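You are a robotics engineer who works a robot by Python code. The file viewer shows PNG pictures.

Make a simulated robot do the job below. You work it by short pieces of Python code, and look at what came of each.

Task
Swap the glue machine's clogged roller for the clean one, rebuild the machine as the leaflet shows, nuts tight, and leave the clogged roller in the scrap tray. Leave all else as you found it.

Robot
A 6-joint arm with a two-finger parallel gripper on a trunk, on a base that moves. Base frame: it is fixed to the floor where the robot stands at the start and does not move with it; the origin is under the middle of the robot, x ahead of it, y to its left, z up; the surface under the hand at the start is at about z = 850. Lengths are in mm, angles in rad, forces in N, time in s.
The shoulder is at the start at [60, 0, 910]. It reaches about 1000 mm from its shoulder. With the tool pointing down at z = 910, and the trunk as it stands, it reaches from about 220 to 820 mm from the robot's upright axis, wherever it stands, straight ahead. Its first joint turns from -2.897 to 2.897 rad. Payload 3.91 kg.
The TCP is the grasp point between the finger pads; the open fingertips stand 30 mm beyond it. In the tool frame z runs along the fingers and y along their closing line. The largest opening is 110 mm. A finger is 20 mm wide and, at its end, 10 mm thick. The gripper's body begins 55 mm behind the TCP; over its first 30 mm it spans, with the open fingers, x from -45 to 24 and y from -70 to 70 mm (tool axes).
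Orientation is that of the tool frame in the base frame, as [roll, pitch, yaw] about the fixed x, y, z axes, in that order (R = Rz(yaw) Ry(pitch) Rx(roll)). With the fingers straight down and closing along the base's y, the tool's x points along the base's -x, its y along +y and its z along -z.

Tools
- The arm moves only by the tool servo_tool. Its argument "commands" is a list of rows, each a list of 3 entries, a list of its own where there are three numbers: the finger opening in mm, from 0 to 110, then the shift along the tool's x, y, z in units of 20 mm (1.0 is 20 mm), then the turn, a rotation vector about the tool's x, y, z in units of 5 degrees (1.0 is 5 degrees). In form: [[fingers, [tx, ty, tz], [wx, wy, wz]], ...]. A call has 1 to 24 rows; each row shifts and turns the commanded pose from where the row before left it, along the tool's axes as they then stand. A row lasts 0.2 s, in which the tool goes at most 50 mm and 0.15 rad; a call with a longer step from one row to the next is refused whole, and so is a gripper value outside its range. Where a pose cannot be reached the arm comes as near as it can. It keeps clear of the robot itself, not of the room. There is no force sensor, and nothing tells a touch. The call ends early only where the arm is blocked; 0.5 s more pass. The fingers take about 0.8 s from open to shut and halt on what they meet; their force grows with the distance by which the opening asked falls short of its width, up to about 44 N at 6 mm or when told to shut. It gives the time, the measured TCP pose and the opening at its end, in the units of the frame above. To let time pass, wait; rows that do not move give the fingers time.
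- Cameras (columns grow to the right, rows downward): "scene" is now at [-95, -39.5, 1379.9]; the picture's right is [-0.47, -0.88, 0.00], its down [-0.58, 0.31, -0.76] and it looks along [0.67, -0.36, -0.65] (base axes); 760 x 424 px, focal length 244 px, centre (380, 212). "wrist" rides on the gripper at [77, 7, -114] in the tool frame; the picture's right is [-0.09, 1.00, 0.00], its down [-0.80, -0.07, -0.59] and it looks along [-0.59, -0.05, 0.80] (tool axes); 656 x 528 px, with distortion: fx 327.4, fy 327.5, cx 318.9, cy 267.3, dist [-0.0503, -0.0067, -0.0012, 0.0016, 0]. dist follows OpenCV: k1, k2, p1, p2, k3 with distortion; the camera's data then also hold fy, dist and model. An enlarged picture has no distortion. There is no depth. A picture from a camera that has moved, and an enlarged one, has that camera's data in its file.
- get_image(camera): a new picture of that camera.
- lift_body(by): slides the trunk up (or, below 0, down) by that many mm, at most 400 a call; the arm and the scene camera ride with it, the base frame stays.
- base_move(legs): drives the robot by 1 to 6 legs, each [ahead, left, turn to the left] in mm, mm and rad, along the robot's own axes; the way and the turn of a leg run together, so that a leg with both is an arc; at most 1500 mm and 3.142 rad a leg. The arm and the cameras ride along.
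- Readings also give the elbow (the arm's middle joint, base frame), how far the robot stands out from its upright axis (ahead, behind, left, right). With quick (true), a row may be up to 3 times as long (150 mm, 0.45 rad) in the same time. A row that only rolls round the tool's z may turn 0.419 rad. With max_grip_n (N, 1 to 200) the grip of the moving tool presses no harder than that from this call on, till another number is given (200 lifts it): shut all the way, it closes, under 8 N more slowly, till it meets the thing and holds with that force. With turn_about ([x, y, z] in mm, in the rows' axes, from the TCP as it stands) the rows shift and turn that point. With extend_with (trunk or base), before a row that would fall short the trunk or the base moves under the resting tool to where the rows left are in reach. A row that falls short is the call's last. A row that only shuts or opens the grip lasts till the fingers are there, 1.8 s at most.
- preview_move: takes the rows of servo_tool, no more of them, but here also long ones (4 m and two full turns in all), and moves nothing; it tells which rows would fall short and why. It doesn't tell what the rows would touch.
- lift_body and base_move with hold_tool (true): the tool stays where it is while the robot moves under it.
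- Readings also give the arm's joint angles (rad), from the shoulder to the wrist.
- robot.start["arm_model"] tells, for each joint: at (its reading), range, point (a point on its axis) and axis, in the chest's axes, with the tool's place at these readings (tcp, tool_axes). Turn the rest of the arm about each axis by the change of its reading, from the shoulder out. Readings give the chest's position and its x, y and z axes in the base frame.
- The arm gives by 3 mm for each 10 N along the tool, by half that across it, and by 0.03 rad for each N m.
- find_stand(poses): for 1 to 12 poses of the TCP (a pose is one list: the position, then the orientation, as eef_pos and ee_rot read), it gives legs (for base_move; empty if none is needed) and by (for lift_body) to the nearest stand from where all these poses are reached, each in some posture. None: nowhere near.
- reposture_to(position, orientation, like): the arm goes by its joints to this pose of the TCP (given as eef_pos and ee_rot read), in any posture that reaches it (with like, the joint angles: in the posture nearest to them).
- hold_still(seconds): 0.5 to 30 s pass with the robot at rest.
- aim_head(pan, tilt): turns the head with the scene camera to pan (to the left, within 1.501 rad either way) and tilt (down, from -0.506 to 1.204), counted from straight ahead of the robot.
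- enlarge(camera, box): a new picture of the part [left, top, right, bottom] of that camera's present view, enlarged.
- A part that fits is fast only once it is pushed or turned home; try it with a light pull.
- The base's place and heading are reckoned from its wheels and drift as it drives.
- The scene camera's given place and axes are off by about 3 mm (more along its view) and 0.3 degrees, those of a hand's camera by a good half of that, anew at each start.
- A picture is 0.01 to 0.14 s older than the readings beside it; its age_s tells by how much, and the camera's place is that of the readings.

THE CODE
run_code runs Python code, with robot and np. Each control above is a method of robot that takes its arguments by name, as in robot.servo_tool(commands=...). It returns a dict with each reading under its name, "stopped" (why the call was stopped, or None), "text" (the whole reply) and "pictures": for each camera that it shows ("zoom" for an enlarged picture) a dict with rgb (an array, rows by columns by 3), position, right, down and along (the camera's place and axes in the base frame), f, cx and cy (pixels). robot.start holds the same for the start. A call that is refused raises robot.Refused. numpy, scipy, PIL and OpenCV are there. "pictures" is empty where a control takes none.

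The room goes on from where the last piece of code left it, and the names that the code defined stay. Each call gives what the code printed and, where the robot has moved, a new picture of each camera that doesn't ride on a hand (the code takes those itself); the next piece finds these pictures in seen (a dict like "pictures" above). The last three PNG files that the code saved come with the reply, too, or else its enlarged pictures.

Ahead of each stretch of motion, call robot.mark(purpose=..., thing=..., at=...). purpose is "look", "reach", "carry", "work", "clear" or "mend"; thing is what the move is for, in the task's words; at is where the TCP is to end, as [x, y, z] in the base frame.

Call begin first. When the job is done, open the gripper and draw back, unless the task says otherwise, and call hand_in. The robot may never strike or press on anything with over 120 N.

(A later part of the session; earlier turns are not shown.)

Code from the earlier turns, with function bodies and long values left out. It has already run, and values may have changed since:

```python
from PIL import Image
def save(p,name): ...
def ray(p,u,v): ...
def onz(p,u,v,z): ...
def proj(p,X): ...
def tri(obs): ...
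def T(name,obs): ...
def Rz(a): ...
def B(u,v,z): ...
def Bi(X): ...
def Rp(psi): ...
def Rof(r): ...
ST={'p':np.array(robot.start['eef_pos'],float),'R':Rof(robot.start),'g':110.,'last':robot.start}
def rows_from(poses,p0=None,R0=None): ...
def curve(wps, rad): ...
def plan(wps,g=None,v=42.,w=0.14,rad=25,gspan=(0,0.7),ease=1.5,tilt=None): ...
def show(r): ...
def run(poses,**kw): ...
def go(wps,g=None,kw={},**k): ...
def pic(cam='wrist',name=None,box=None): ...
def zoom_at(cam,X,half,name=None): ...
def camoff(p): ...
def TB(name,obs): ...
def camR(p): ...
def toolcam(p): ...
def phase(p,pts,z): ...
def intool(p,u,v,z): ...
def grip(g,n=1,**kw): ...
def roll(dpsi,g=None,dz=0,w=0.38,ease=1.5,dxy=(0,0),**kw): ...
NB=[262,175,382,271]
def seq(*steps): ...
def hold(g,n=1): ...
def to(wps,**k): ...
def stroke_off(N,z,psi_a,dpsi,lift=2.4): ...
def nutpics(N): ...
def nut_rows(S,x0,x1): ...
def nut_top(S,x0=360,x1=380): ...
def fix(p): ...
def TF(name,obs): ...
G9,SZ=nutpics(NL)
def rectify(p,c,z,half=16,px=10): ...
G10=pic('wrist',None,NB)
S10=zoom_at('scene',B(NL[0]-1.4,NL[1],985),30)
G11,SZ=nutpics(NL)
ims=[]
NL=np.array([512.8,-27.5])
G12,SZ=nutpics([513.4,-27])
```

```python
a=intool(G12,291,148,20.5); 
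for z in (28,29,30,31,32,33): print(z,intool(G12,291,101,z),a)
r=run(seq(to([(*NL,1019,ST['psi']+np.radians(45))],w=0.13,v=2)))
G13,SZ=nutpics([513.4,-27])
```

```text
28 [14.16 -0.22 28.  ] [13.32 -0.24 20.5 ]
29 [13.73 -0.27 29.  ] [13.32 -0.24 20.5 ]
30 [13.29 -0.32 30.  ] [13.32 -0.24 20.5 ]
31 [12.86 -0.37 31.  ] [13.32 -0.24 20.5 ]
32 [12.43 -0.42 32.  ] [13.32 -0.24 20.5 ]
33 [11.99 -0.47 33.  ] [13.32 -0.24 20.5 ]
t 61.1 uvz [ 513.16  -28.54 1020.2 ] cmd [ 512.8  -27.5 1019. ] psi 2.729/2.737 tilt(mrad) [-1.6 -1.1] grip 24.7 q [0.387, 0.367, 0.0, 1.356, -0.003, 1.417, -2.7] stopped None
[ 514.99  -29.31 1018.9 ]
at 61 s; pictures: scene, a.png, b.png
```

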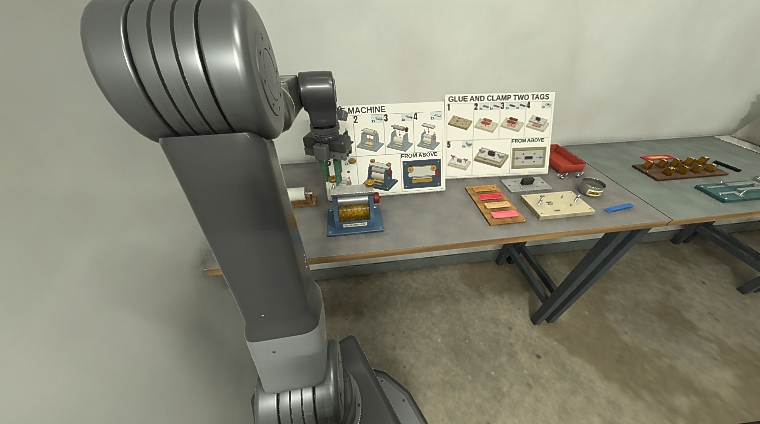

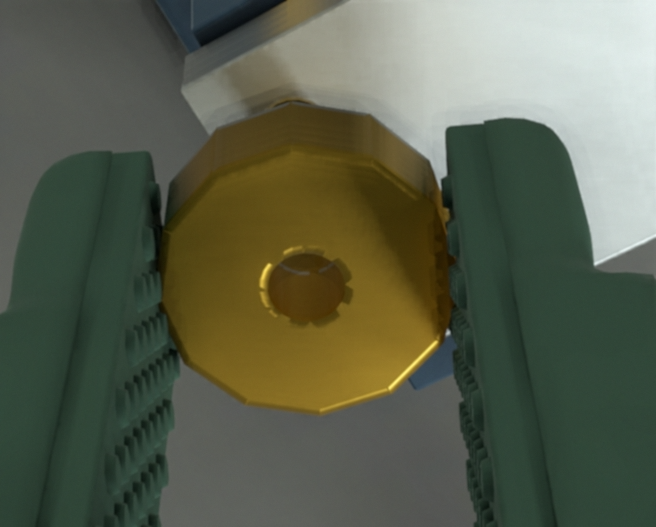

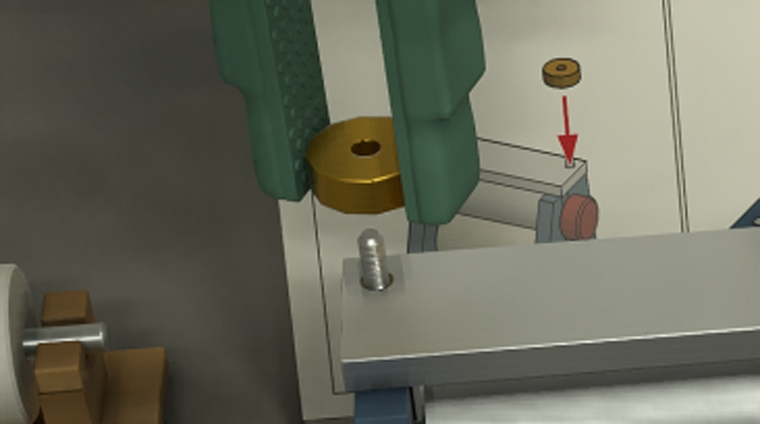

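```python
PL=np.array([470.,110.])
robot.mark(purpose='carry',thing='left nut',at=list(B(*PL,883)))
r=run(seq(to([(495,30,1030,2.2),(*PL,985,1.0),(*PL,893,0.4)],w=0.2,v=40,rad=40),to([(*PL,882.5,0.4)],v=4,ease=1)),quick=True)
G14=pic('wrist','a.png',NB); G14f=pic('wrist','b.png'); print(Bi(G14['position']-ST['R']@np.array([77,7,-114.])))
```

```text
t 64.9 uvz [470.81 109.84 883.1 ] cmd [470.  110.  882.5] psi 0.397/0.400 tilt(mrad) [-1.8 -3.6] grip 24.7 q [0.058, 0.443, 0.0, 1.682, -0.002, 1.019, -0.037] stopped None
[472.26 109.73 882.  ]
at 65 s; pictures: scene, a.png, b.png
```

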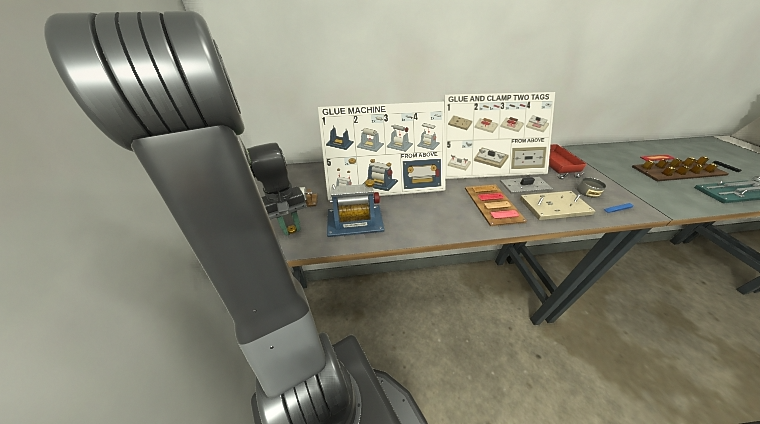

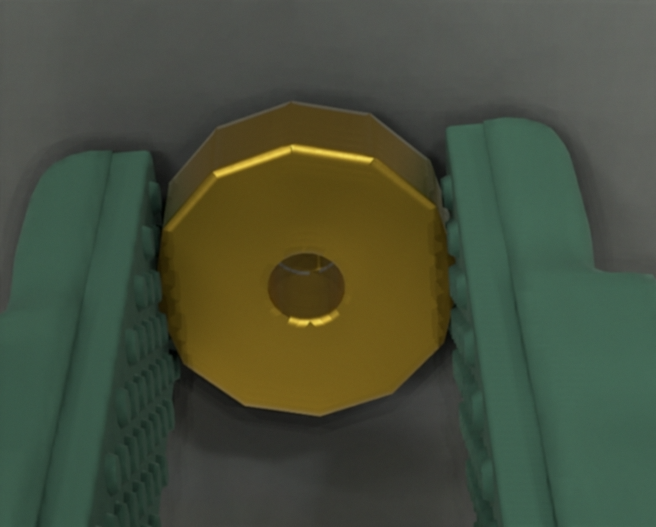

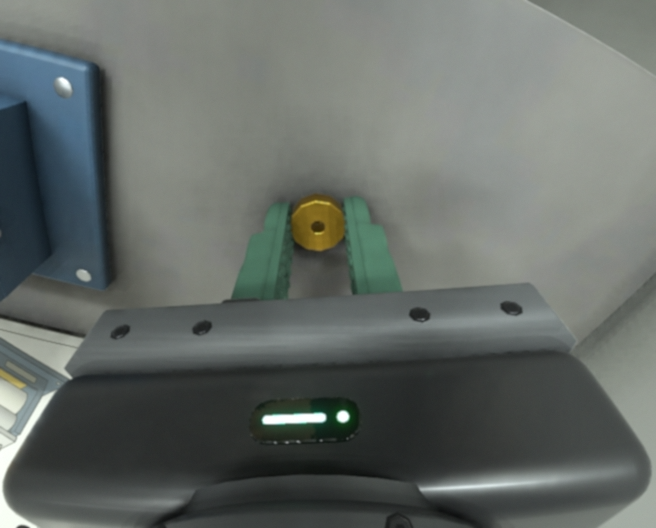

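```python
robot.mark(purpose='clear',thing='left nut',at=list(B(*PL,883)))
r=grip(40)
G15=pic('wrist','a.png',NB); 
G15b=pic('wrist','b.png',[0,40,160,300])
S=zoom_at('scene',B(*PL,860),30,'c.png'); S15=S
```

```text
t 66.3 uvz [470.92 109.34 882.7 ] cmd [470.  110.  882.5] psi 0.397/0.400 tilt(mrad) [-3.6 -4.3] grip 39.7 q [0.059, 0.445, 0.0, 1.679, -0.002, 1.021, -0.038] stopped None
at 66 s; pictures: scene, a.png, b.png, c.png
```

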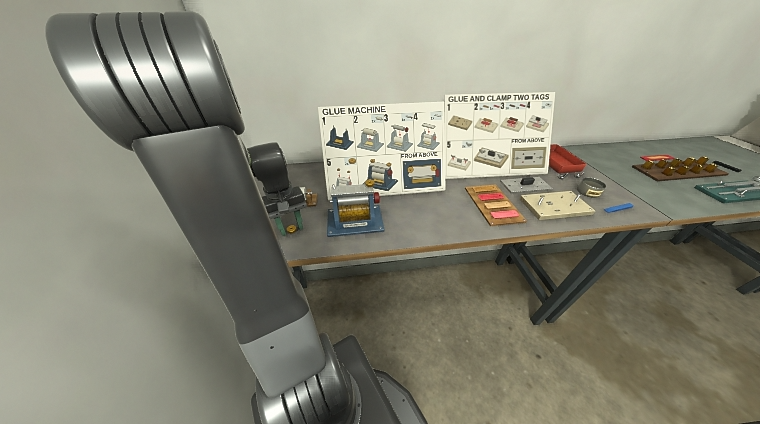

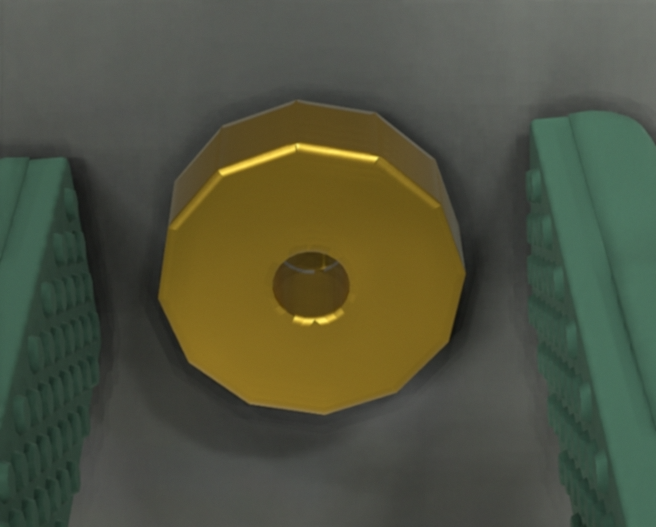

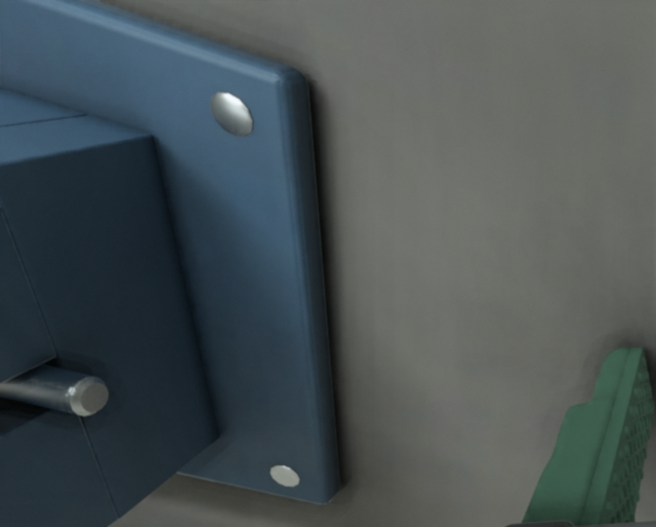

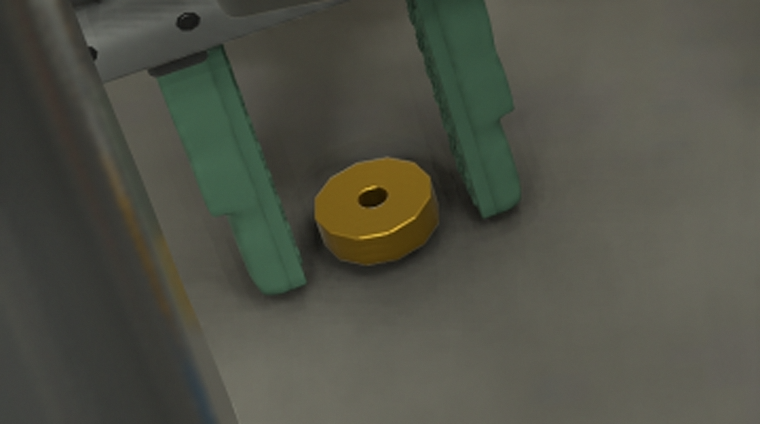

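```python
NR=np.array([511.9,-130.0])
robot.mark(purpose='reach',thing='right nut',at=list(B(*NR,999)))
r=run(seq(to([(*PL,1035,-0.6),(*NR,1035,-2.7),(*NR,1014,-3.0)],g=40,w=0.22,v=42,rad=[60,15])),quick=True)
H0=zoom_at('wrist',B(*NR,977),60,'a.png'); H0f=pic('wrist','b.png')
SR0=zoom_at('scene',B(*NR,985),30,'c.png')
```

```text
t 70.2 uvz [ 512.1  -132.95 1012.6 ] cmd [ 511.9 -130.  1014. ] psi -3.001/-3.000 tilt(mrad) [1.6 2.8] grip 39.7 q [0.609, 0.419, 0.0, 1.306, 0.002, 1.415, 2.808] stopped None
at 70 s; pictures: scene, a.png, b.png, c.png
```

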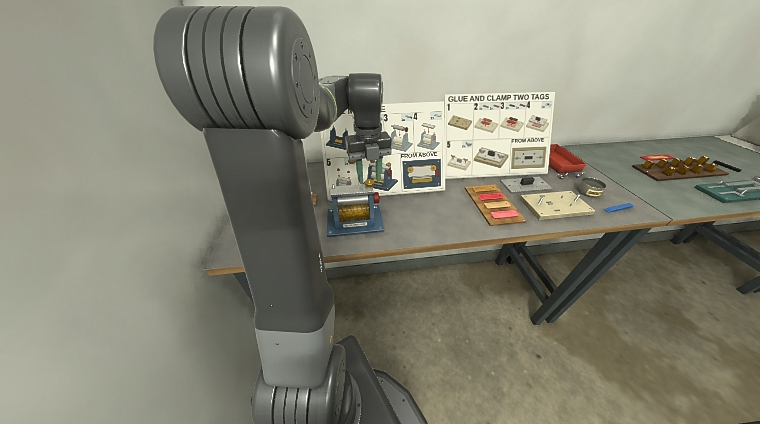

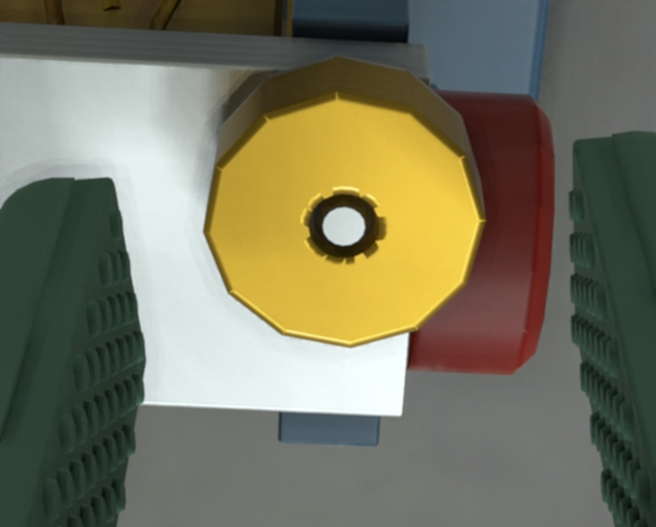

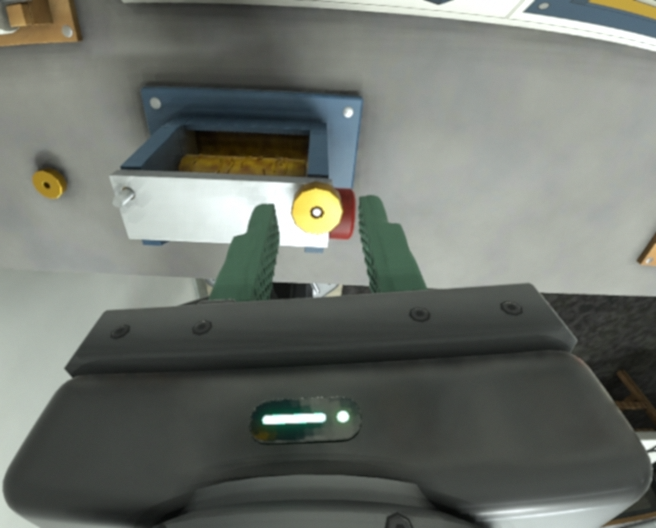

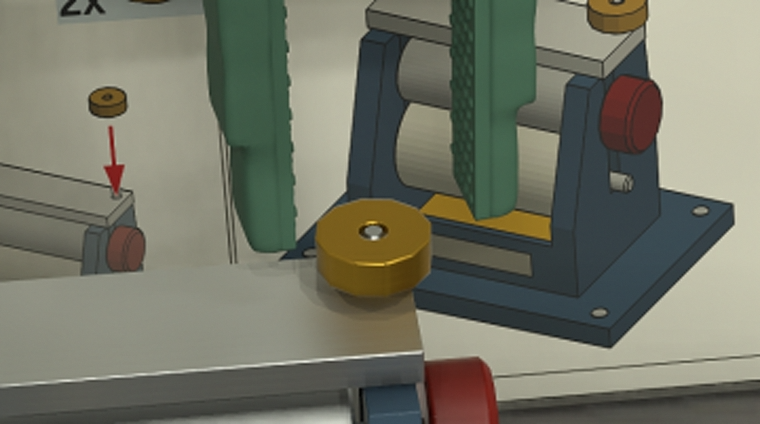

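```python
pts=[(205,232),(229,292),(283,335),(351,346),(416,330),(466,284),(485,220),(466,155),(411,108),(337,94),(266,116),(217,167)]
for z in (35,36,37):
    P=np.array([intool(H0,*q,z) for q in pts]); c=P.mean(0); print(z,c,np.linalg.norm(P-c,axis=1).mean(), intool(H0,343.5,226.5,z))
ph=phase(H0,pts,977); print(np.degrees(ph), [round(ph+np.radians(15+30*k),3) for k in range(-8,-4)])
print(Bi(onz(fix(H0),343.5,226.5,977.3)), Bi(H0['position']-ST['R']@np.array([77,7,-114.])))
print(nut_top(SR0))
```

```text
35 [ 0.67 -0.7  35.  ] 13.094348924715694 [ 0.65 -0.78 35.  ]
36 [ 0.16 -0.75 36.  ] 13.181812705328426 [ 0.14 -0.83 36.  ]
37 [-0.34 -0.8  37.  ] 13.269276485941154 [-0.36 -0.88 37.  ]
5.51566167023691 [np.float64(-3.831), np.float64(-3.307), np.float64(-2.784), np.float64(-2.26)]
[ 513.74 -131.64  977.3 ] [ 513.98 -132.6  1011.7 ]
200.12357189200983
at 70 s; pictures: none, as the robot has not moved
```

```python
print(r['text'])
psiR=-2.784
r=go([(512.4,-130.3,999.3,psiR)],v=8,w=0.1)
print(r['text'])
H1=pic('wrist','a.png',NB); print(Bi(H1['position']-ST['R']@np.array([77,7,-114.])))
SR1=zoom_at('scene',B(*NR,985),30,'c.png')
```

```text
time_s: 70.2
eef_pos: [414.9, -328.3, 1012.6]
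ee_rot: [-3.139, -0.002, -0.275]
grip_width: 39.7
joint angles: [0.609, 0.419, 0.0, 1.306, 0.002, 1.415, 2.808]
elbow: [164.7, -72.5, 1323.0]
joints allow a turn about the tool's z of: [0.175, -5.76]
trunk travel left (down, up): [-325.0, 215.0]
robot x, y, heading: [0.8, 0.9, 0.001]
stands out: [515.0, 280.0, 280.0, 388.0]
chest position: [0.4, -0.6, 910.6]
chest axes: [[1.0, 0.0, -0.0006], [0.0, 1.0, 0.0009], [0.0006, -0.0009, 1.0]]
head pan, tilt: [-0.55, 0.723]
t 71.9 uvz [ 511.53 -132.65  999.3 ] cmd [ 512.4 -130.3  999.3] psi -2.792/-2.784 tilt(mrad) [-4.5 -2.3] grip 39.7 q [0.607, 0.429, 0.0, 1.33, -0.005, 1.384, 2.599] stopped None
time_s: 71.9
eef_pos: [414.5, -327.8, 999.3]
ee_rot: [3.141, 0.005, -0.066]
grip_width: 39.7
joint angles: [0.607, 0.429, 0.0, 1.33, -0.005, 1.384, 2.599]
elbow: [166.5, -75.5, 1322.0]
joints allow a turn about the tool's z of: [0.349, -5.585]
trunk travel left (down, up): [-325.0, 215.0]
robot x, y, heading: [0.8, 0.9, 0.001]
stands out: [518.0, 280.0, 280.0, 385.0]
chest position: [0.4, -0.6, 910.6]
chest axes: [[1.0, 0.0, -0.0006], [0.0, 1.0, 0.0009], [0.0006, -0.0009, 1.0]]
head pan, tilt: [-0.55, 0.723]
[ 513.99 -132.19  999.2 ]
at 72 s; pictures: scene, a.png, c.png
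```

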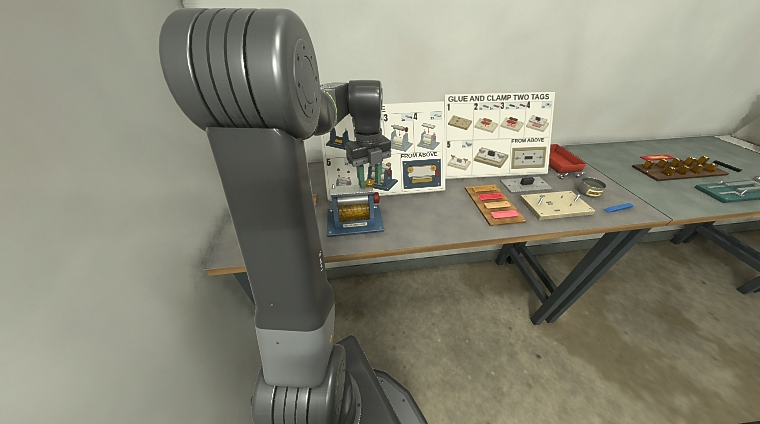

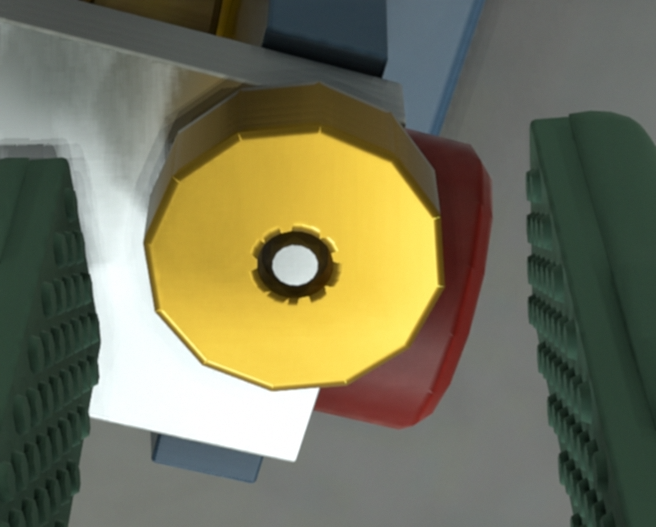

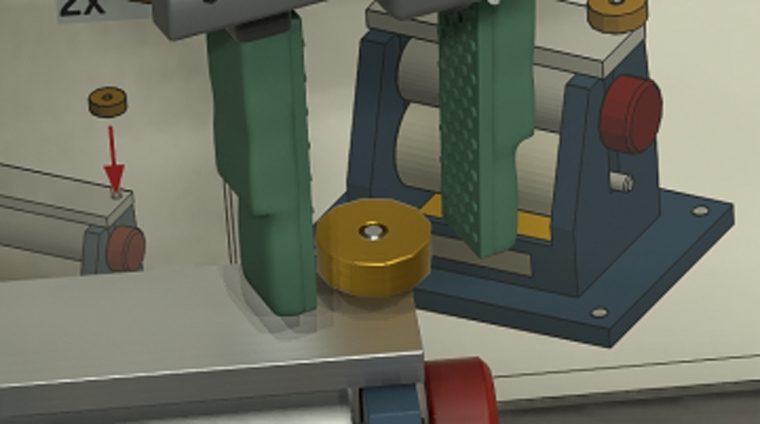

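```python
NR=np.array([513.2,-129.0])
robot.mark(purpose='work',thing='right nut',at=list(B(*NR,999)))
D=np.radians(315)
r=run(seq(to([(*NR,999.0,psiR)],v=8,ease=1),hold(0)))
r=run(seq(to([(*NR,1000.5,psiR+D)],w=0.36)),quick=True)
def nutpicsR():
    G=pic('wrist','a.png',NB); print(Bi(G['position']-ST['R']@np.array([77,7,-114.])))
    S=zoom_at('scene',B(511.9,-130,985),30,'b.png'); return G,S
H2,SR=nutpicsR(); topsR=[nut_top(SR1),nut_top(SR)]; save(H2,'c.png')
r=stroke_off(NR,999.4,psiR,D,lift=2.0)
H3,SR=nutpicsR(); topsR.append(nut_top(SR)); print(topsR)
```

```text
t 73.1 uvz [ 513.55 -131.77  999.5 ] cmd [ 513.2 -129.   999. ] psi -2.790/-2.784 tilt(mrad) [-5.7 -4.8] grip 25.0 q [0.604, 0.431, 0.0, 1.328, -0.007, 1.384, 2.604] stopped None
t 76.9 uvz [ 511.95 -131.38 1000.7 ] cmd [ 513.2 -129.  1000.5] psi 2.714/2.714 tilt(mrad) [ 2.1 -2.7] grip 24.1 q [0.604, 0.426, 0.0, 1.332, -0.005, 1.379, -2.902] stopped None
[ 514.4  -131.44  999.5 ]
t 81.0 uvz [ 512.58 -131.32  999.9 ] cmd [ 513.2 -129.   999.4] psi -2.787/-2.784 tilt(mrad) [-4.3  0.1] grip 24.1 q [0.607, 0.431, 0.0, 1.326, 0.0, 1.386, 2.597] stopped None
t 84.6 uvz [ 512.21 -130.72 1000.4 ] cmd [ 513.2 -129.  1001.4] psi 2.713/2.714 tilt(mrad) [ 2.1 -0.3] grip 24.1 q [0.606, 0.426, 0.0, 1.332, -0.002, 1.377, -2.902] stopped None
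[ 514.57 -129.83  999.5 ]
[np.float64(200.07785354832083), np.float64(197.34307354833223), np.float64(193.99312315936254)]
at 85 s; pictures: scene, c.png, a.png, b.png
```

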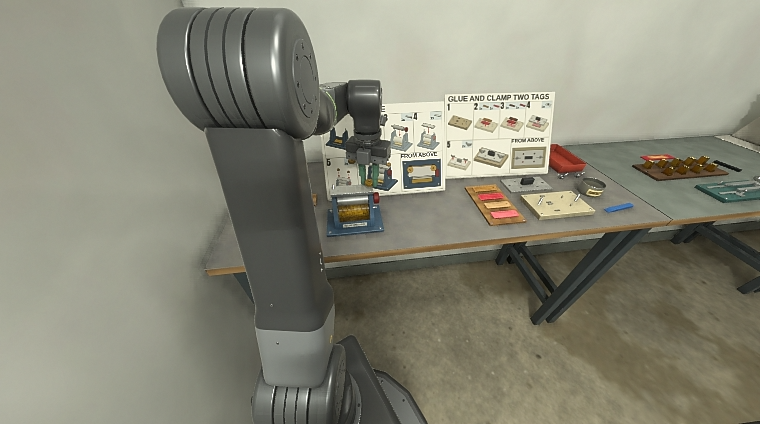

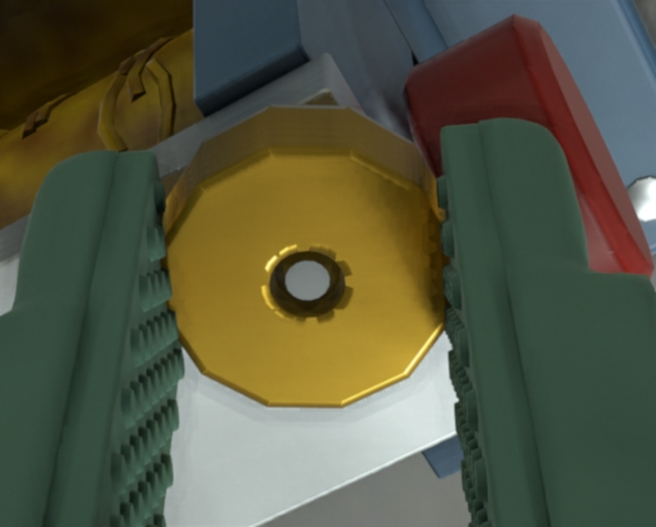

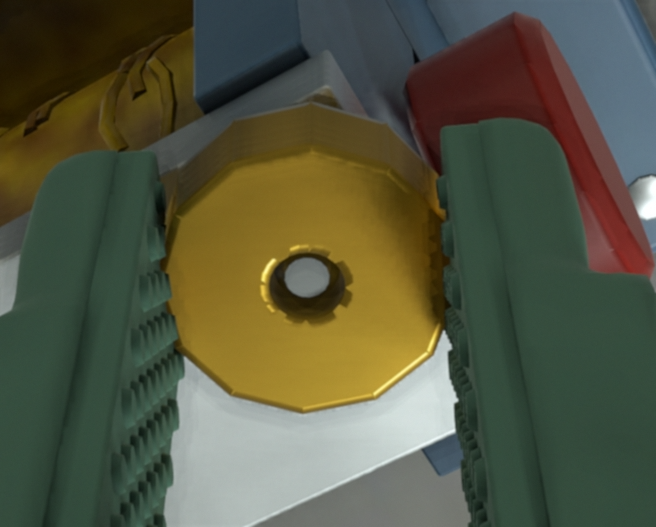

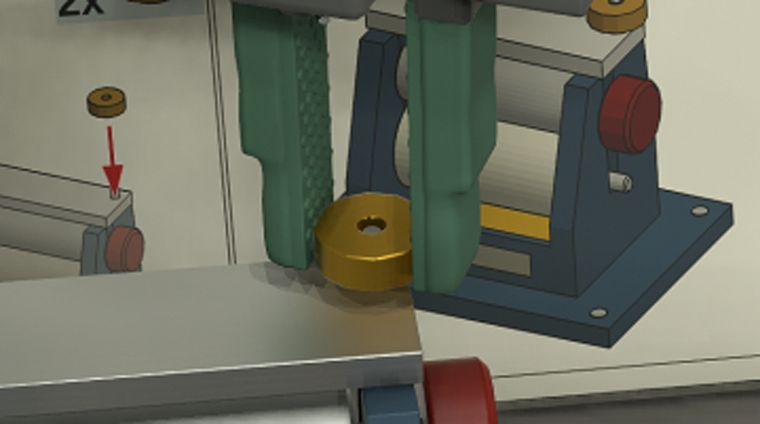

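```python
r=stroke_off(NR,1000.2,psiR,D,lift=2.0)
H4,SR=nutpicsR(); topsR.append(nut_top(SR))
r=stroke_off(NR,1001.0,psiR,D,lift=2.5)
H5,SR=nutpicsR(); topsR.append(nut_top(SR)); print(np.array(topsR))
```

```text
t 89.1 uvz [ 512.3  -131.66  998.7 ] cmd [ 513.2 -129.  1000.2] psi -2.791/-2.784 tilt(mrad) [-1.3 -2.2] grip 24.1 q [0.606, 0.431, 0.0, 1.33, -0.002, 1.382, 2.601] stopped None
t 92.7 uvz [ 512.52 -131.67  999.7 ] cmd [ 513.2 -129.  1002.2] psi 2.716/2.714 tilt(mrad) [-0.7 -1.5] grip 24.1 q [0.607, 0.428, 0.0, 1.33, -0.002, 1.382, -2.908] stopped None
[ 514.47 -130.86  999.4 ]
t 97.0 uvz [ 512.35 -131.53  999.6 ] cmd [ 513.2 -129.  1001. ] psi -2.789/-2.784 tilt(mrad) [2.  0.3] grip 24.1 q [0.606, 0.428, 0.0, 1.332, 0.0, 1.381, 2.597] stopped None
t 100.6 uvz [ 512.72 -132.13  999.3 ] cmd [ 513.2 -129.  1003.5] psi 2.713/2.714 tilt(mrad) [-0.2 -2.8] grip 24.1 q [0.606, 0.428, 0.0, 1.33, -0.002, 1.382, -2.904] stopped None
[ 513.04 -131.82 1000.1 ]
[200.08 197.34 193.99 191.29 187.36]
at 101 s; pictures: scene, a.png, b.png
```

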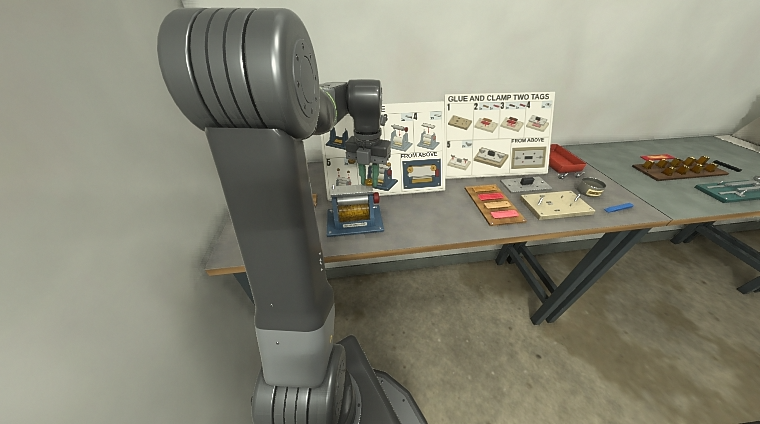

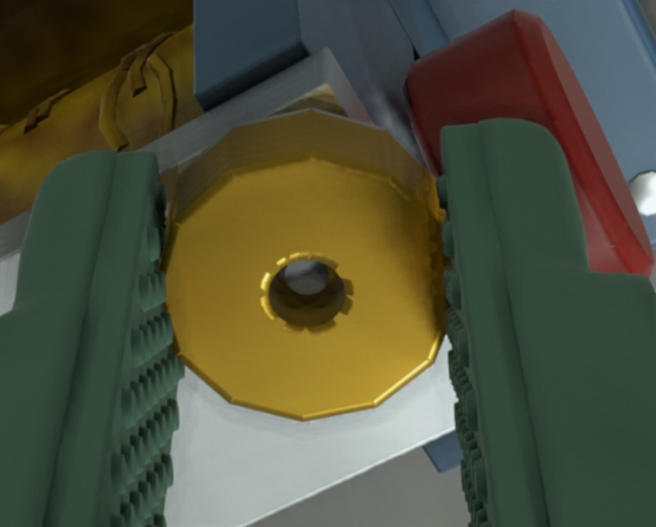

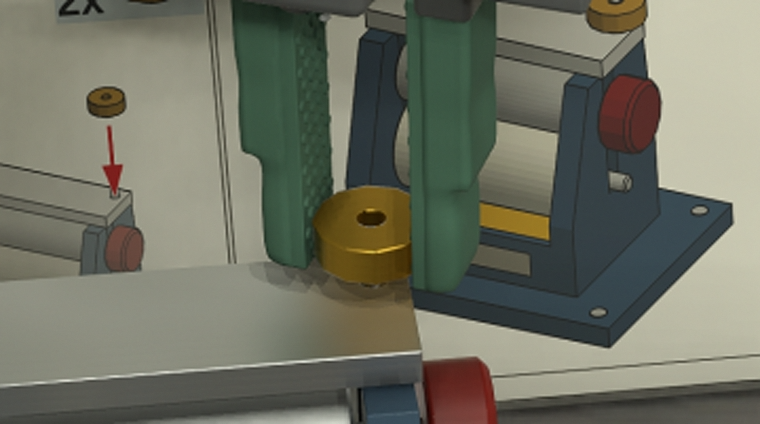

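```python
r=run(seq(hold(35),to([(*NR,1003.0,psiR)],w=0.42,ease=1.2),hold(0)),quick=True)
H6=pic('wrist','c.png',NB)
r=run(seq(to([(*NR,1006.5,psiR+np.radians(200))],w=0.3)),quick=True)
H7,SR=nutpicsR(); topsR.append(nut_top(SR)); print(np.array(topsR))
```

```text
t 104.9 uvz [ 512.82 -131.87 1004.  ] cmd [ 513.2 -129.  1003. ] psi -2.789/-2.784 tilt(mrad) [-3.7  1.4] grip 24.1 q [0.606, 0.428, 0.0, 1.323, 0.0, 1.393, 2.599] stopped None
t 108.2 uvz [ 512.04 -130.57 1006.1 ] cmd [ 513.2 -129.  1006.5] psi 0.706/0.707 tilt(mrad) [-2.6 -0.1] grip 24.1 q [0.606, 0.426, 0.0, 1.316, -0.002, 1.403, -0.895] stopped None
[ 514.29 -131.54 1005.6 ]
[200.08 197.34 193.99 191.29 187.36 176.57]
at 108 s; pictures: scene, c.png, a.png, b.png
```

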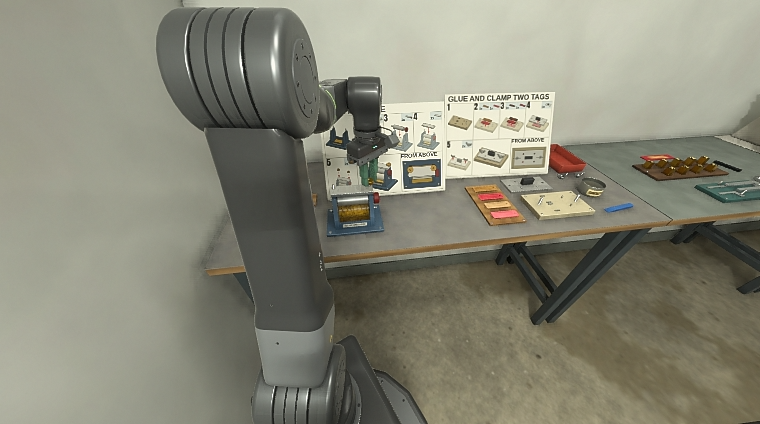

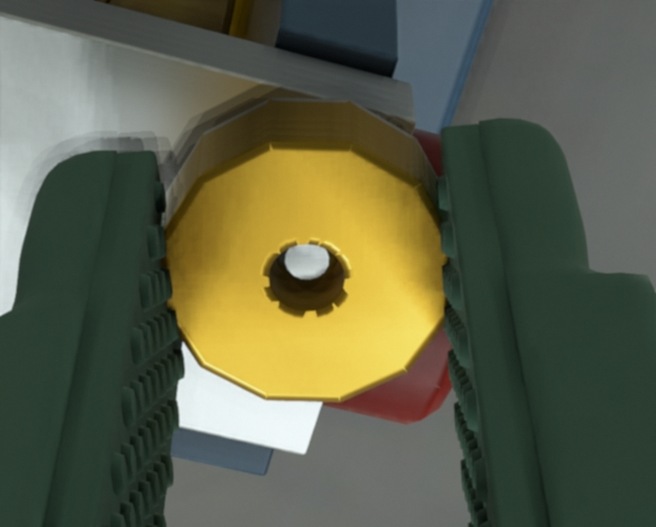

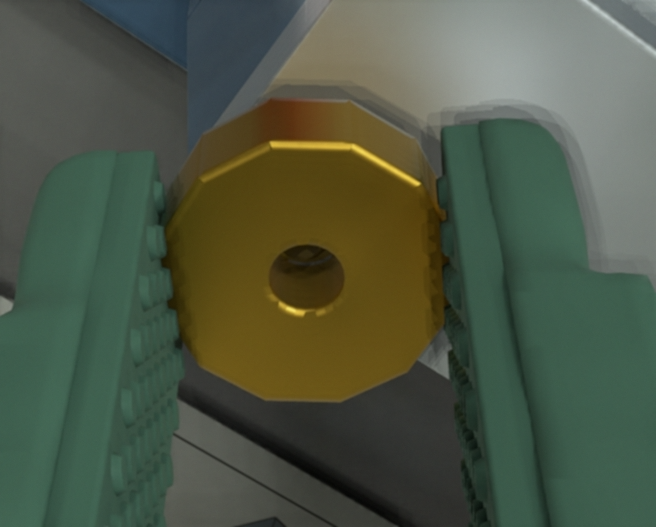

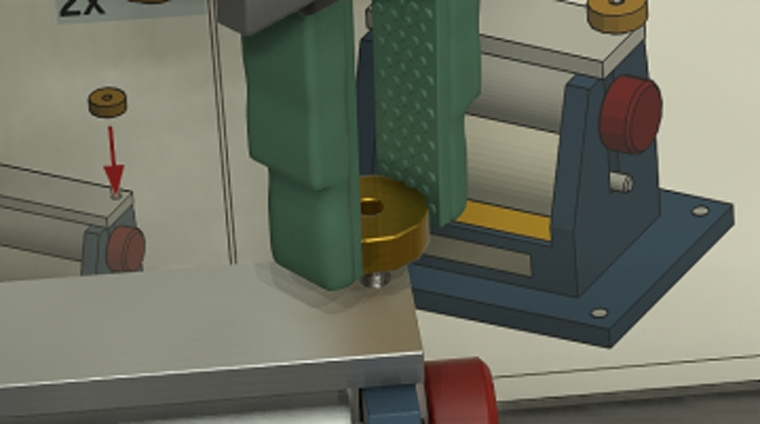

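```python
PR=np.array([555.,-250.])
robot.mark(purpose='carry',thing='right nut',at=list(B(*PR,883)))
r=run(seq(to([(*NR,1020,psiR+D)],w=0.14,v=1.2)))
H8,SR=nutpicsR()
```

```text
t 111.8 uvz [ 512.99 -128.52 1019.4 ] cmd [ 513.2 -129.  1020. ] psi 2.713/2.714 tilt(mrad) [-5.5 -4.7] grip 24.1 q [0.602, 0.417, 0.0, 1.292, -0.005, 1.436, -2.899] stopped None
[ 514.35 -129.82 1019.4 ]
at 112 s; pictures: scene, a.png, b.png
```

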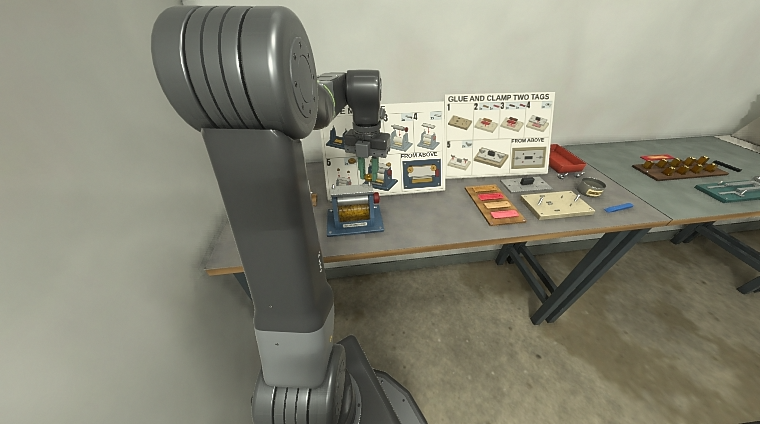

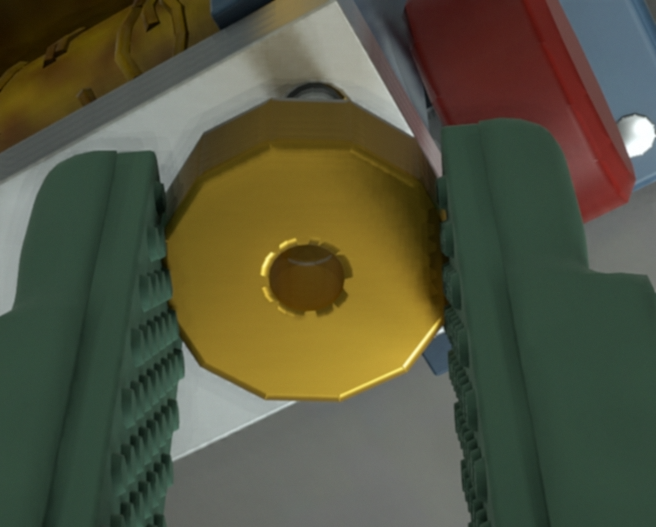

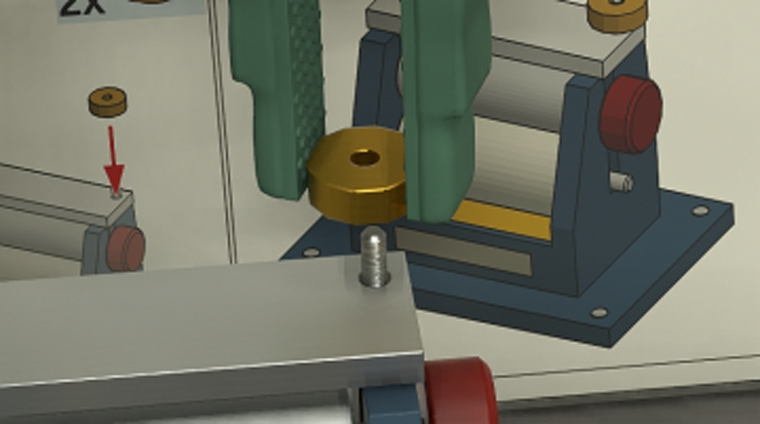

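```python
r=run(seq(to([(520,-150,1032,2.6),(*PR,1010,2.1),(*PR,894,1.85)],w=0.14,v=40,rad=[20,50]),to([(*PR,883,1.85)],v=4,ease=1)))
H9=pic('wrist','c.png',NB); print(Bi(H9['position']-ST['R']@np.array([77,7,-114.])))
robot.mark(purpose='clear',thing='right nut',at=list(B(*PR,883)))
r=grip(40)
H10=pic('wrist','a.png',NB); H10f=pic('wrist','b.png')
```

```text
t 114.6 uvz [ 554.02 -252.28  884.6 ] cmd [ 555. -250.  883.] psi 1.850/1.850 tilt(mrad) [1.5 0.4] grip 24.1 q [0.805, 0.723, 0.0, 1.213, 0.0, 1.204, -2.239] stopped None
[ 554.6  -251.88  883.8 ]
t 115.4 uvz [ 553.   -252.95  882.7 ] cmd [ 555. -250.  883.] psi 1.849/1.850 tilt(mrad) [-0.3  3. ] grip 39.9 q [0.806, 0.724, 0.0, 1.215, 0.002, 1.203, -2.241] stopped None
at 115 s; pictures: scene, c.png, a.png, b.png
```

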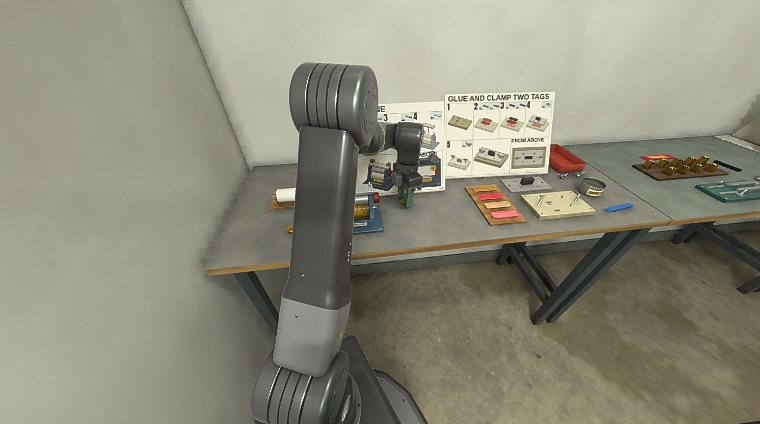

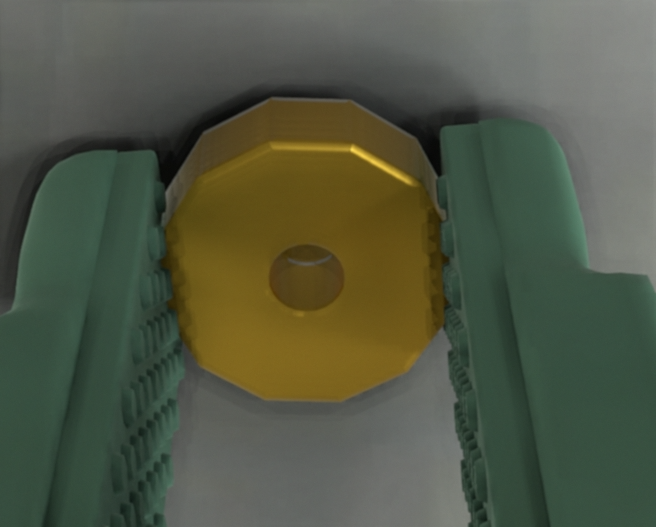

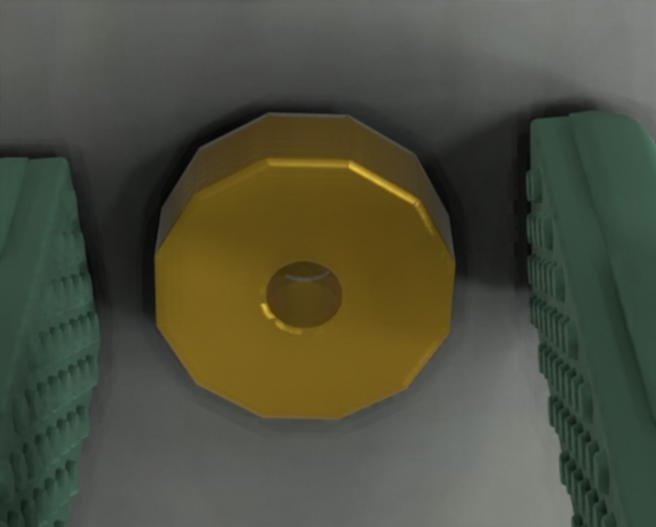

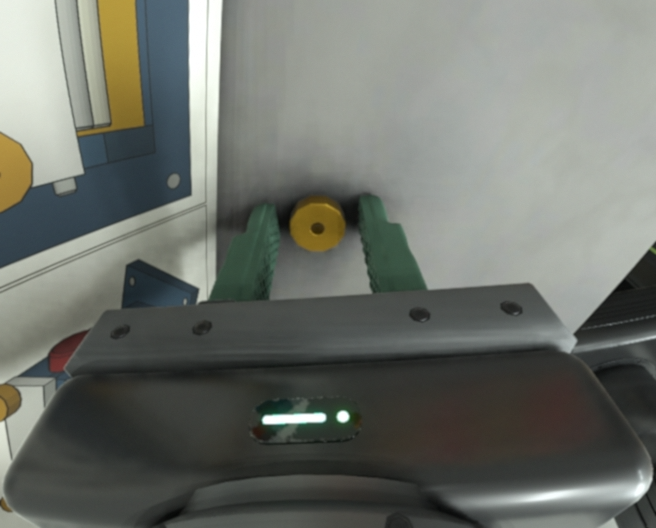

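```python
BAR=np.array([502.7,-79.0]); PI2=np.pi/2
robot.mark(purpose='reach',thing='top bar',at=list(B(*BAR,987)))
r=run(seq(to([(*PR,1030,1.75),(*BAR,1030,PI2),(*BAR,1004,PI2)],g=56,w=0.14,v=42,rad=[60,20],gspan=(0.2,1))))
B0=pic('wrist','a.png'); B0z=pic('wrist','b.png',[220,100,420,260])
SB0=zoom_at('scene',B(*BAR,960),40,'c.png')
print(Bi(B0['position']-ST['R']@np.array([77,7,-114.])))
```

```text
t 117.9 uvz [ 499.97  -78.19 1003.9 ] cmd [ 502.7  -79.  1004. ] psi 1.571/1.571 tilt(mrad) [3.6 1. ] grip 56.1 q [0.503, 0.37, 0.0, 1.4, 0.0, 1.37, -1.656] stopped None
[ 501.66  -80.58 1003.2 ]
at 118 s; pictures: scene, a.png, b.png, c.png
```

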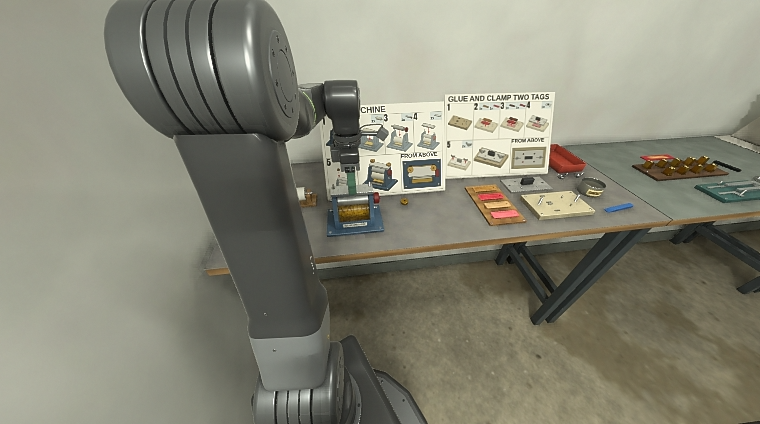

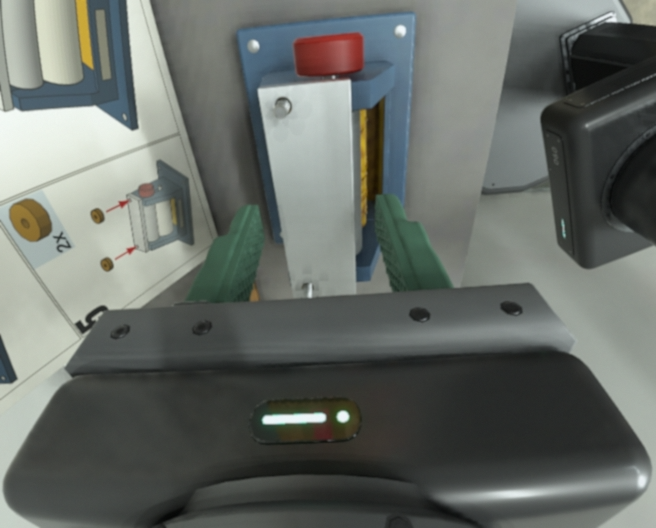

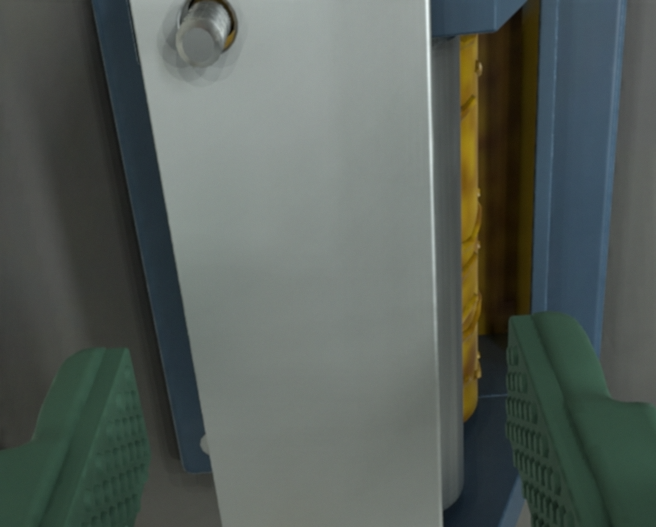

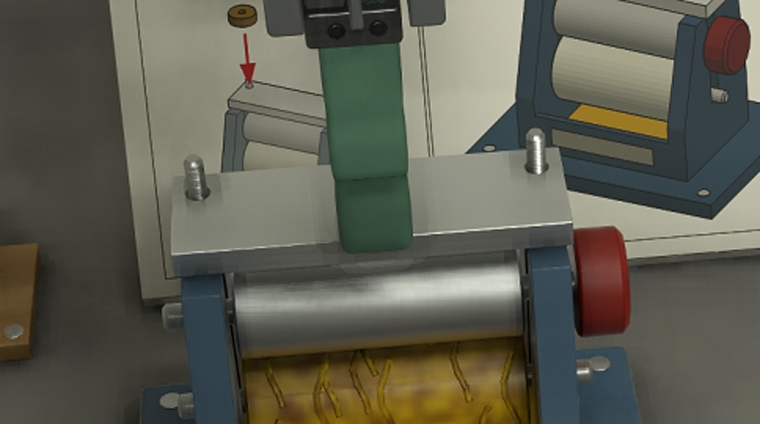

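```python
B0y=pic('wrist','a.png',[245,60,365,156]); B0x=pic('wrist','b.png',[270,235,380,323])
for z in (38,39,40):
    print(z,'back',intool(B0z,131,5,z),intool(B0z,220,522,z),'front',intool(B0z,430,5,z),intool(B0z,442,522,z))
print('stud R',intool(B0z,199,45,26.3))
```

```text
38 back [ 54.   -20.35  38.  ] [-28.35 -20.88  38.  ] front [50.56 18.45 38.  ] [-31.82  18.14  38.  ]
39 back [ 53.85 -20.53  39.  ] [-29.03 -21.06  39.  ] front [50.39 18.53 39.  ] [-32.52  18.21  39.  ]
40 back [ 53.71 -20.7   40.  ] [-29.71 -21.24  40.  ] front [50.22 18.6  40.  ] [-33.23  18.29  40.  ]
stud R [ 50.59 -10.81  26.3 ]
at 118 s; pictures: a.png, b.png
```

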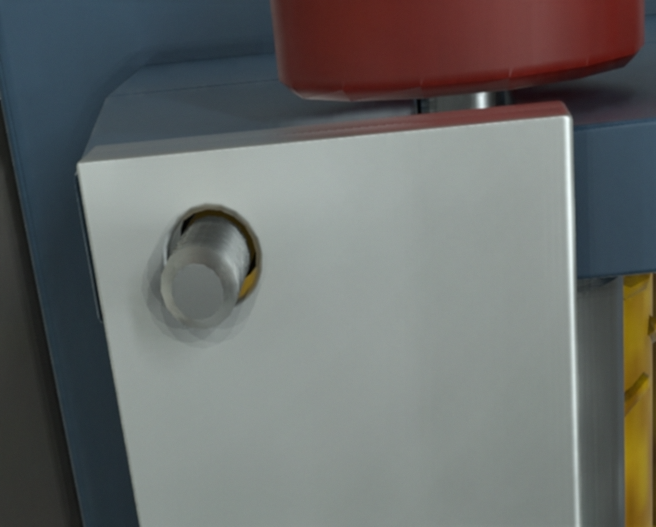

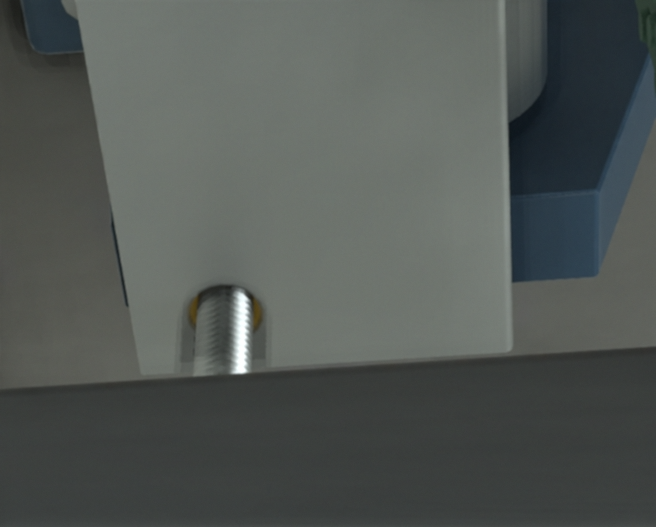

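```python
BAR=np.array([502.9,-78.6]); psiB=PI2-0.005
r=run(seq(to([(*BAR,987,psiB)],v=8),hold(0)))
B1=pic('wrist','c.png',[230,50,410,300]); B1y=pic('wrist',None,[235,45,355,141]); SB1=zoom_at('scene',B(502.7,-79,960),40)
PB=np.array([415.,-300.])
robot.mark(purpose='carry',thing='top bar',at=list(B(*PB,881)))
r=run(seq(to([(*BAR,1013,psiB)],v=4)))
B2=pic('wrist','a.png',[230,50,410,300]); B2y=pic('wrist',None,[235,45,355,141])
SB2=zoom_at('scene',B(502.7,-79,960),40,'b.png')
```

```text
t 120.4 uvz [502.41 -79.52 987.1 ] cmd [502.9 -78.6 987. ] psi 1.561/1.566 tilt(mrad) [-0.6  1. ] grip 39.1 q [0.501, 0.387, 0.0, 1.424, 0.002, 1.33, -1.649] stopped None
t 122.5 uvz [ 502.1   -81.29 1011.7 ] cmd [ 502.9  -78.6 1013. ] psi 1.561/1.566 tilt(mrad) [-2.6  1. ] grip 39.1 q [0.503, 0.368, 0.0, 1.379, 0.002, 1.396, -1.651] stopped None
at 123 s; pictures: scene, c.png, a.png, b.png
```

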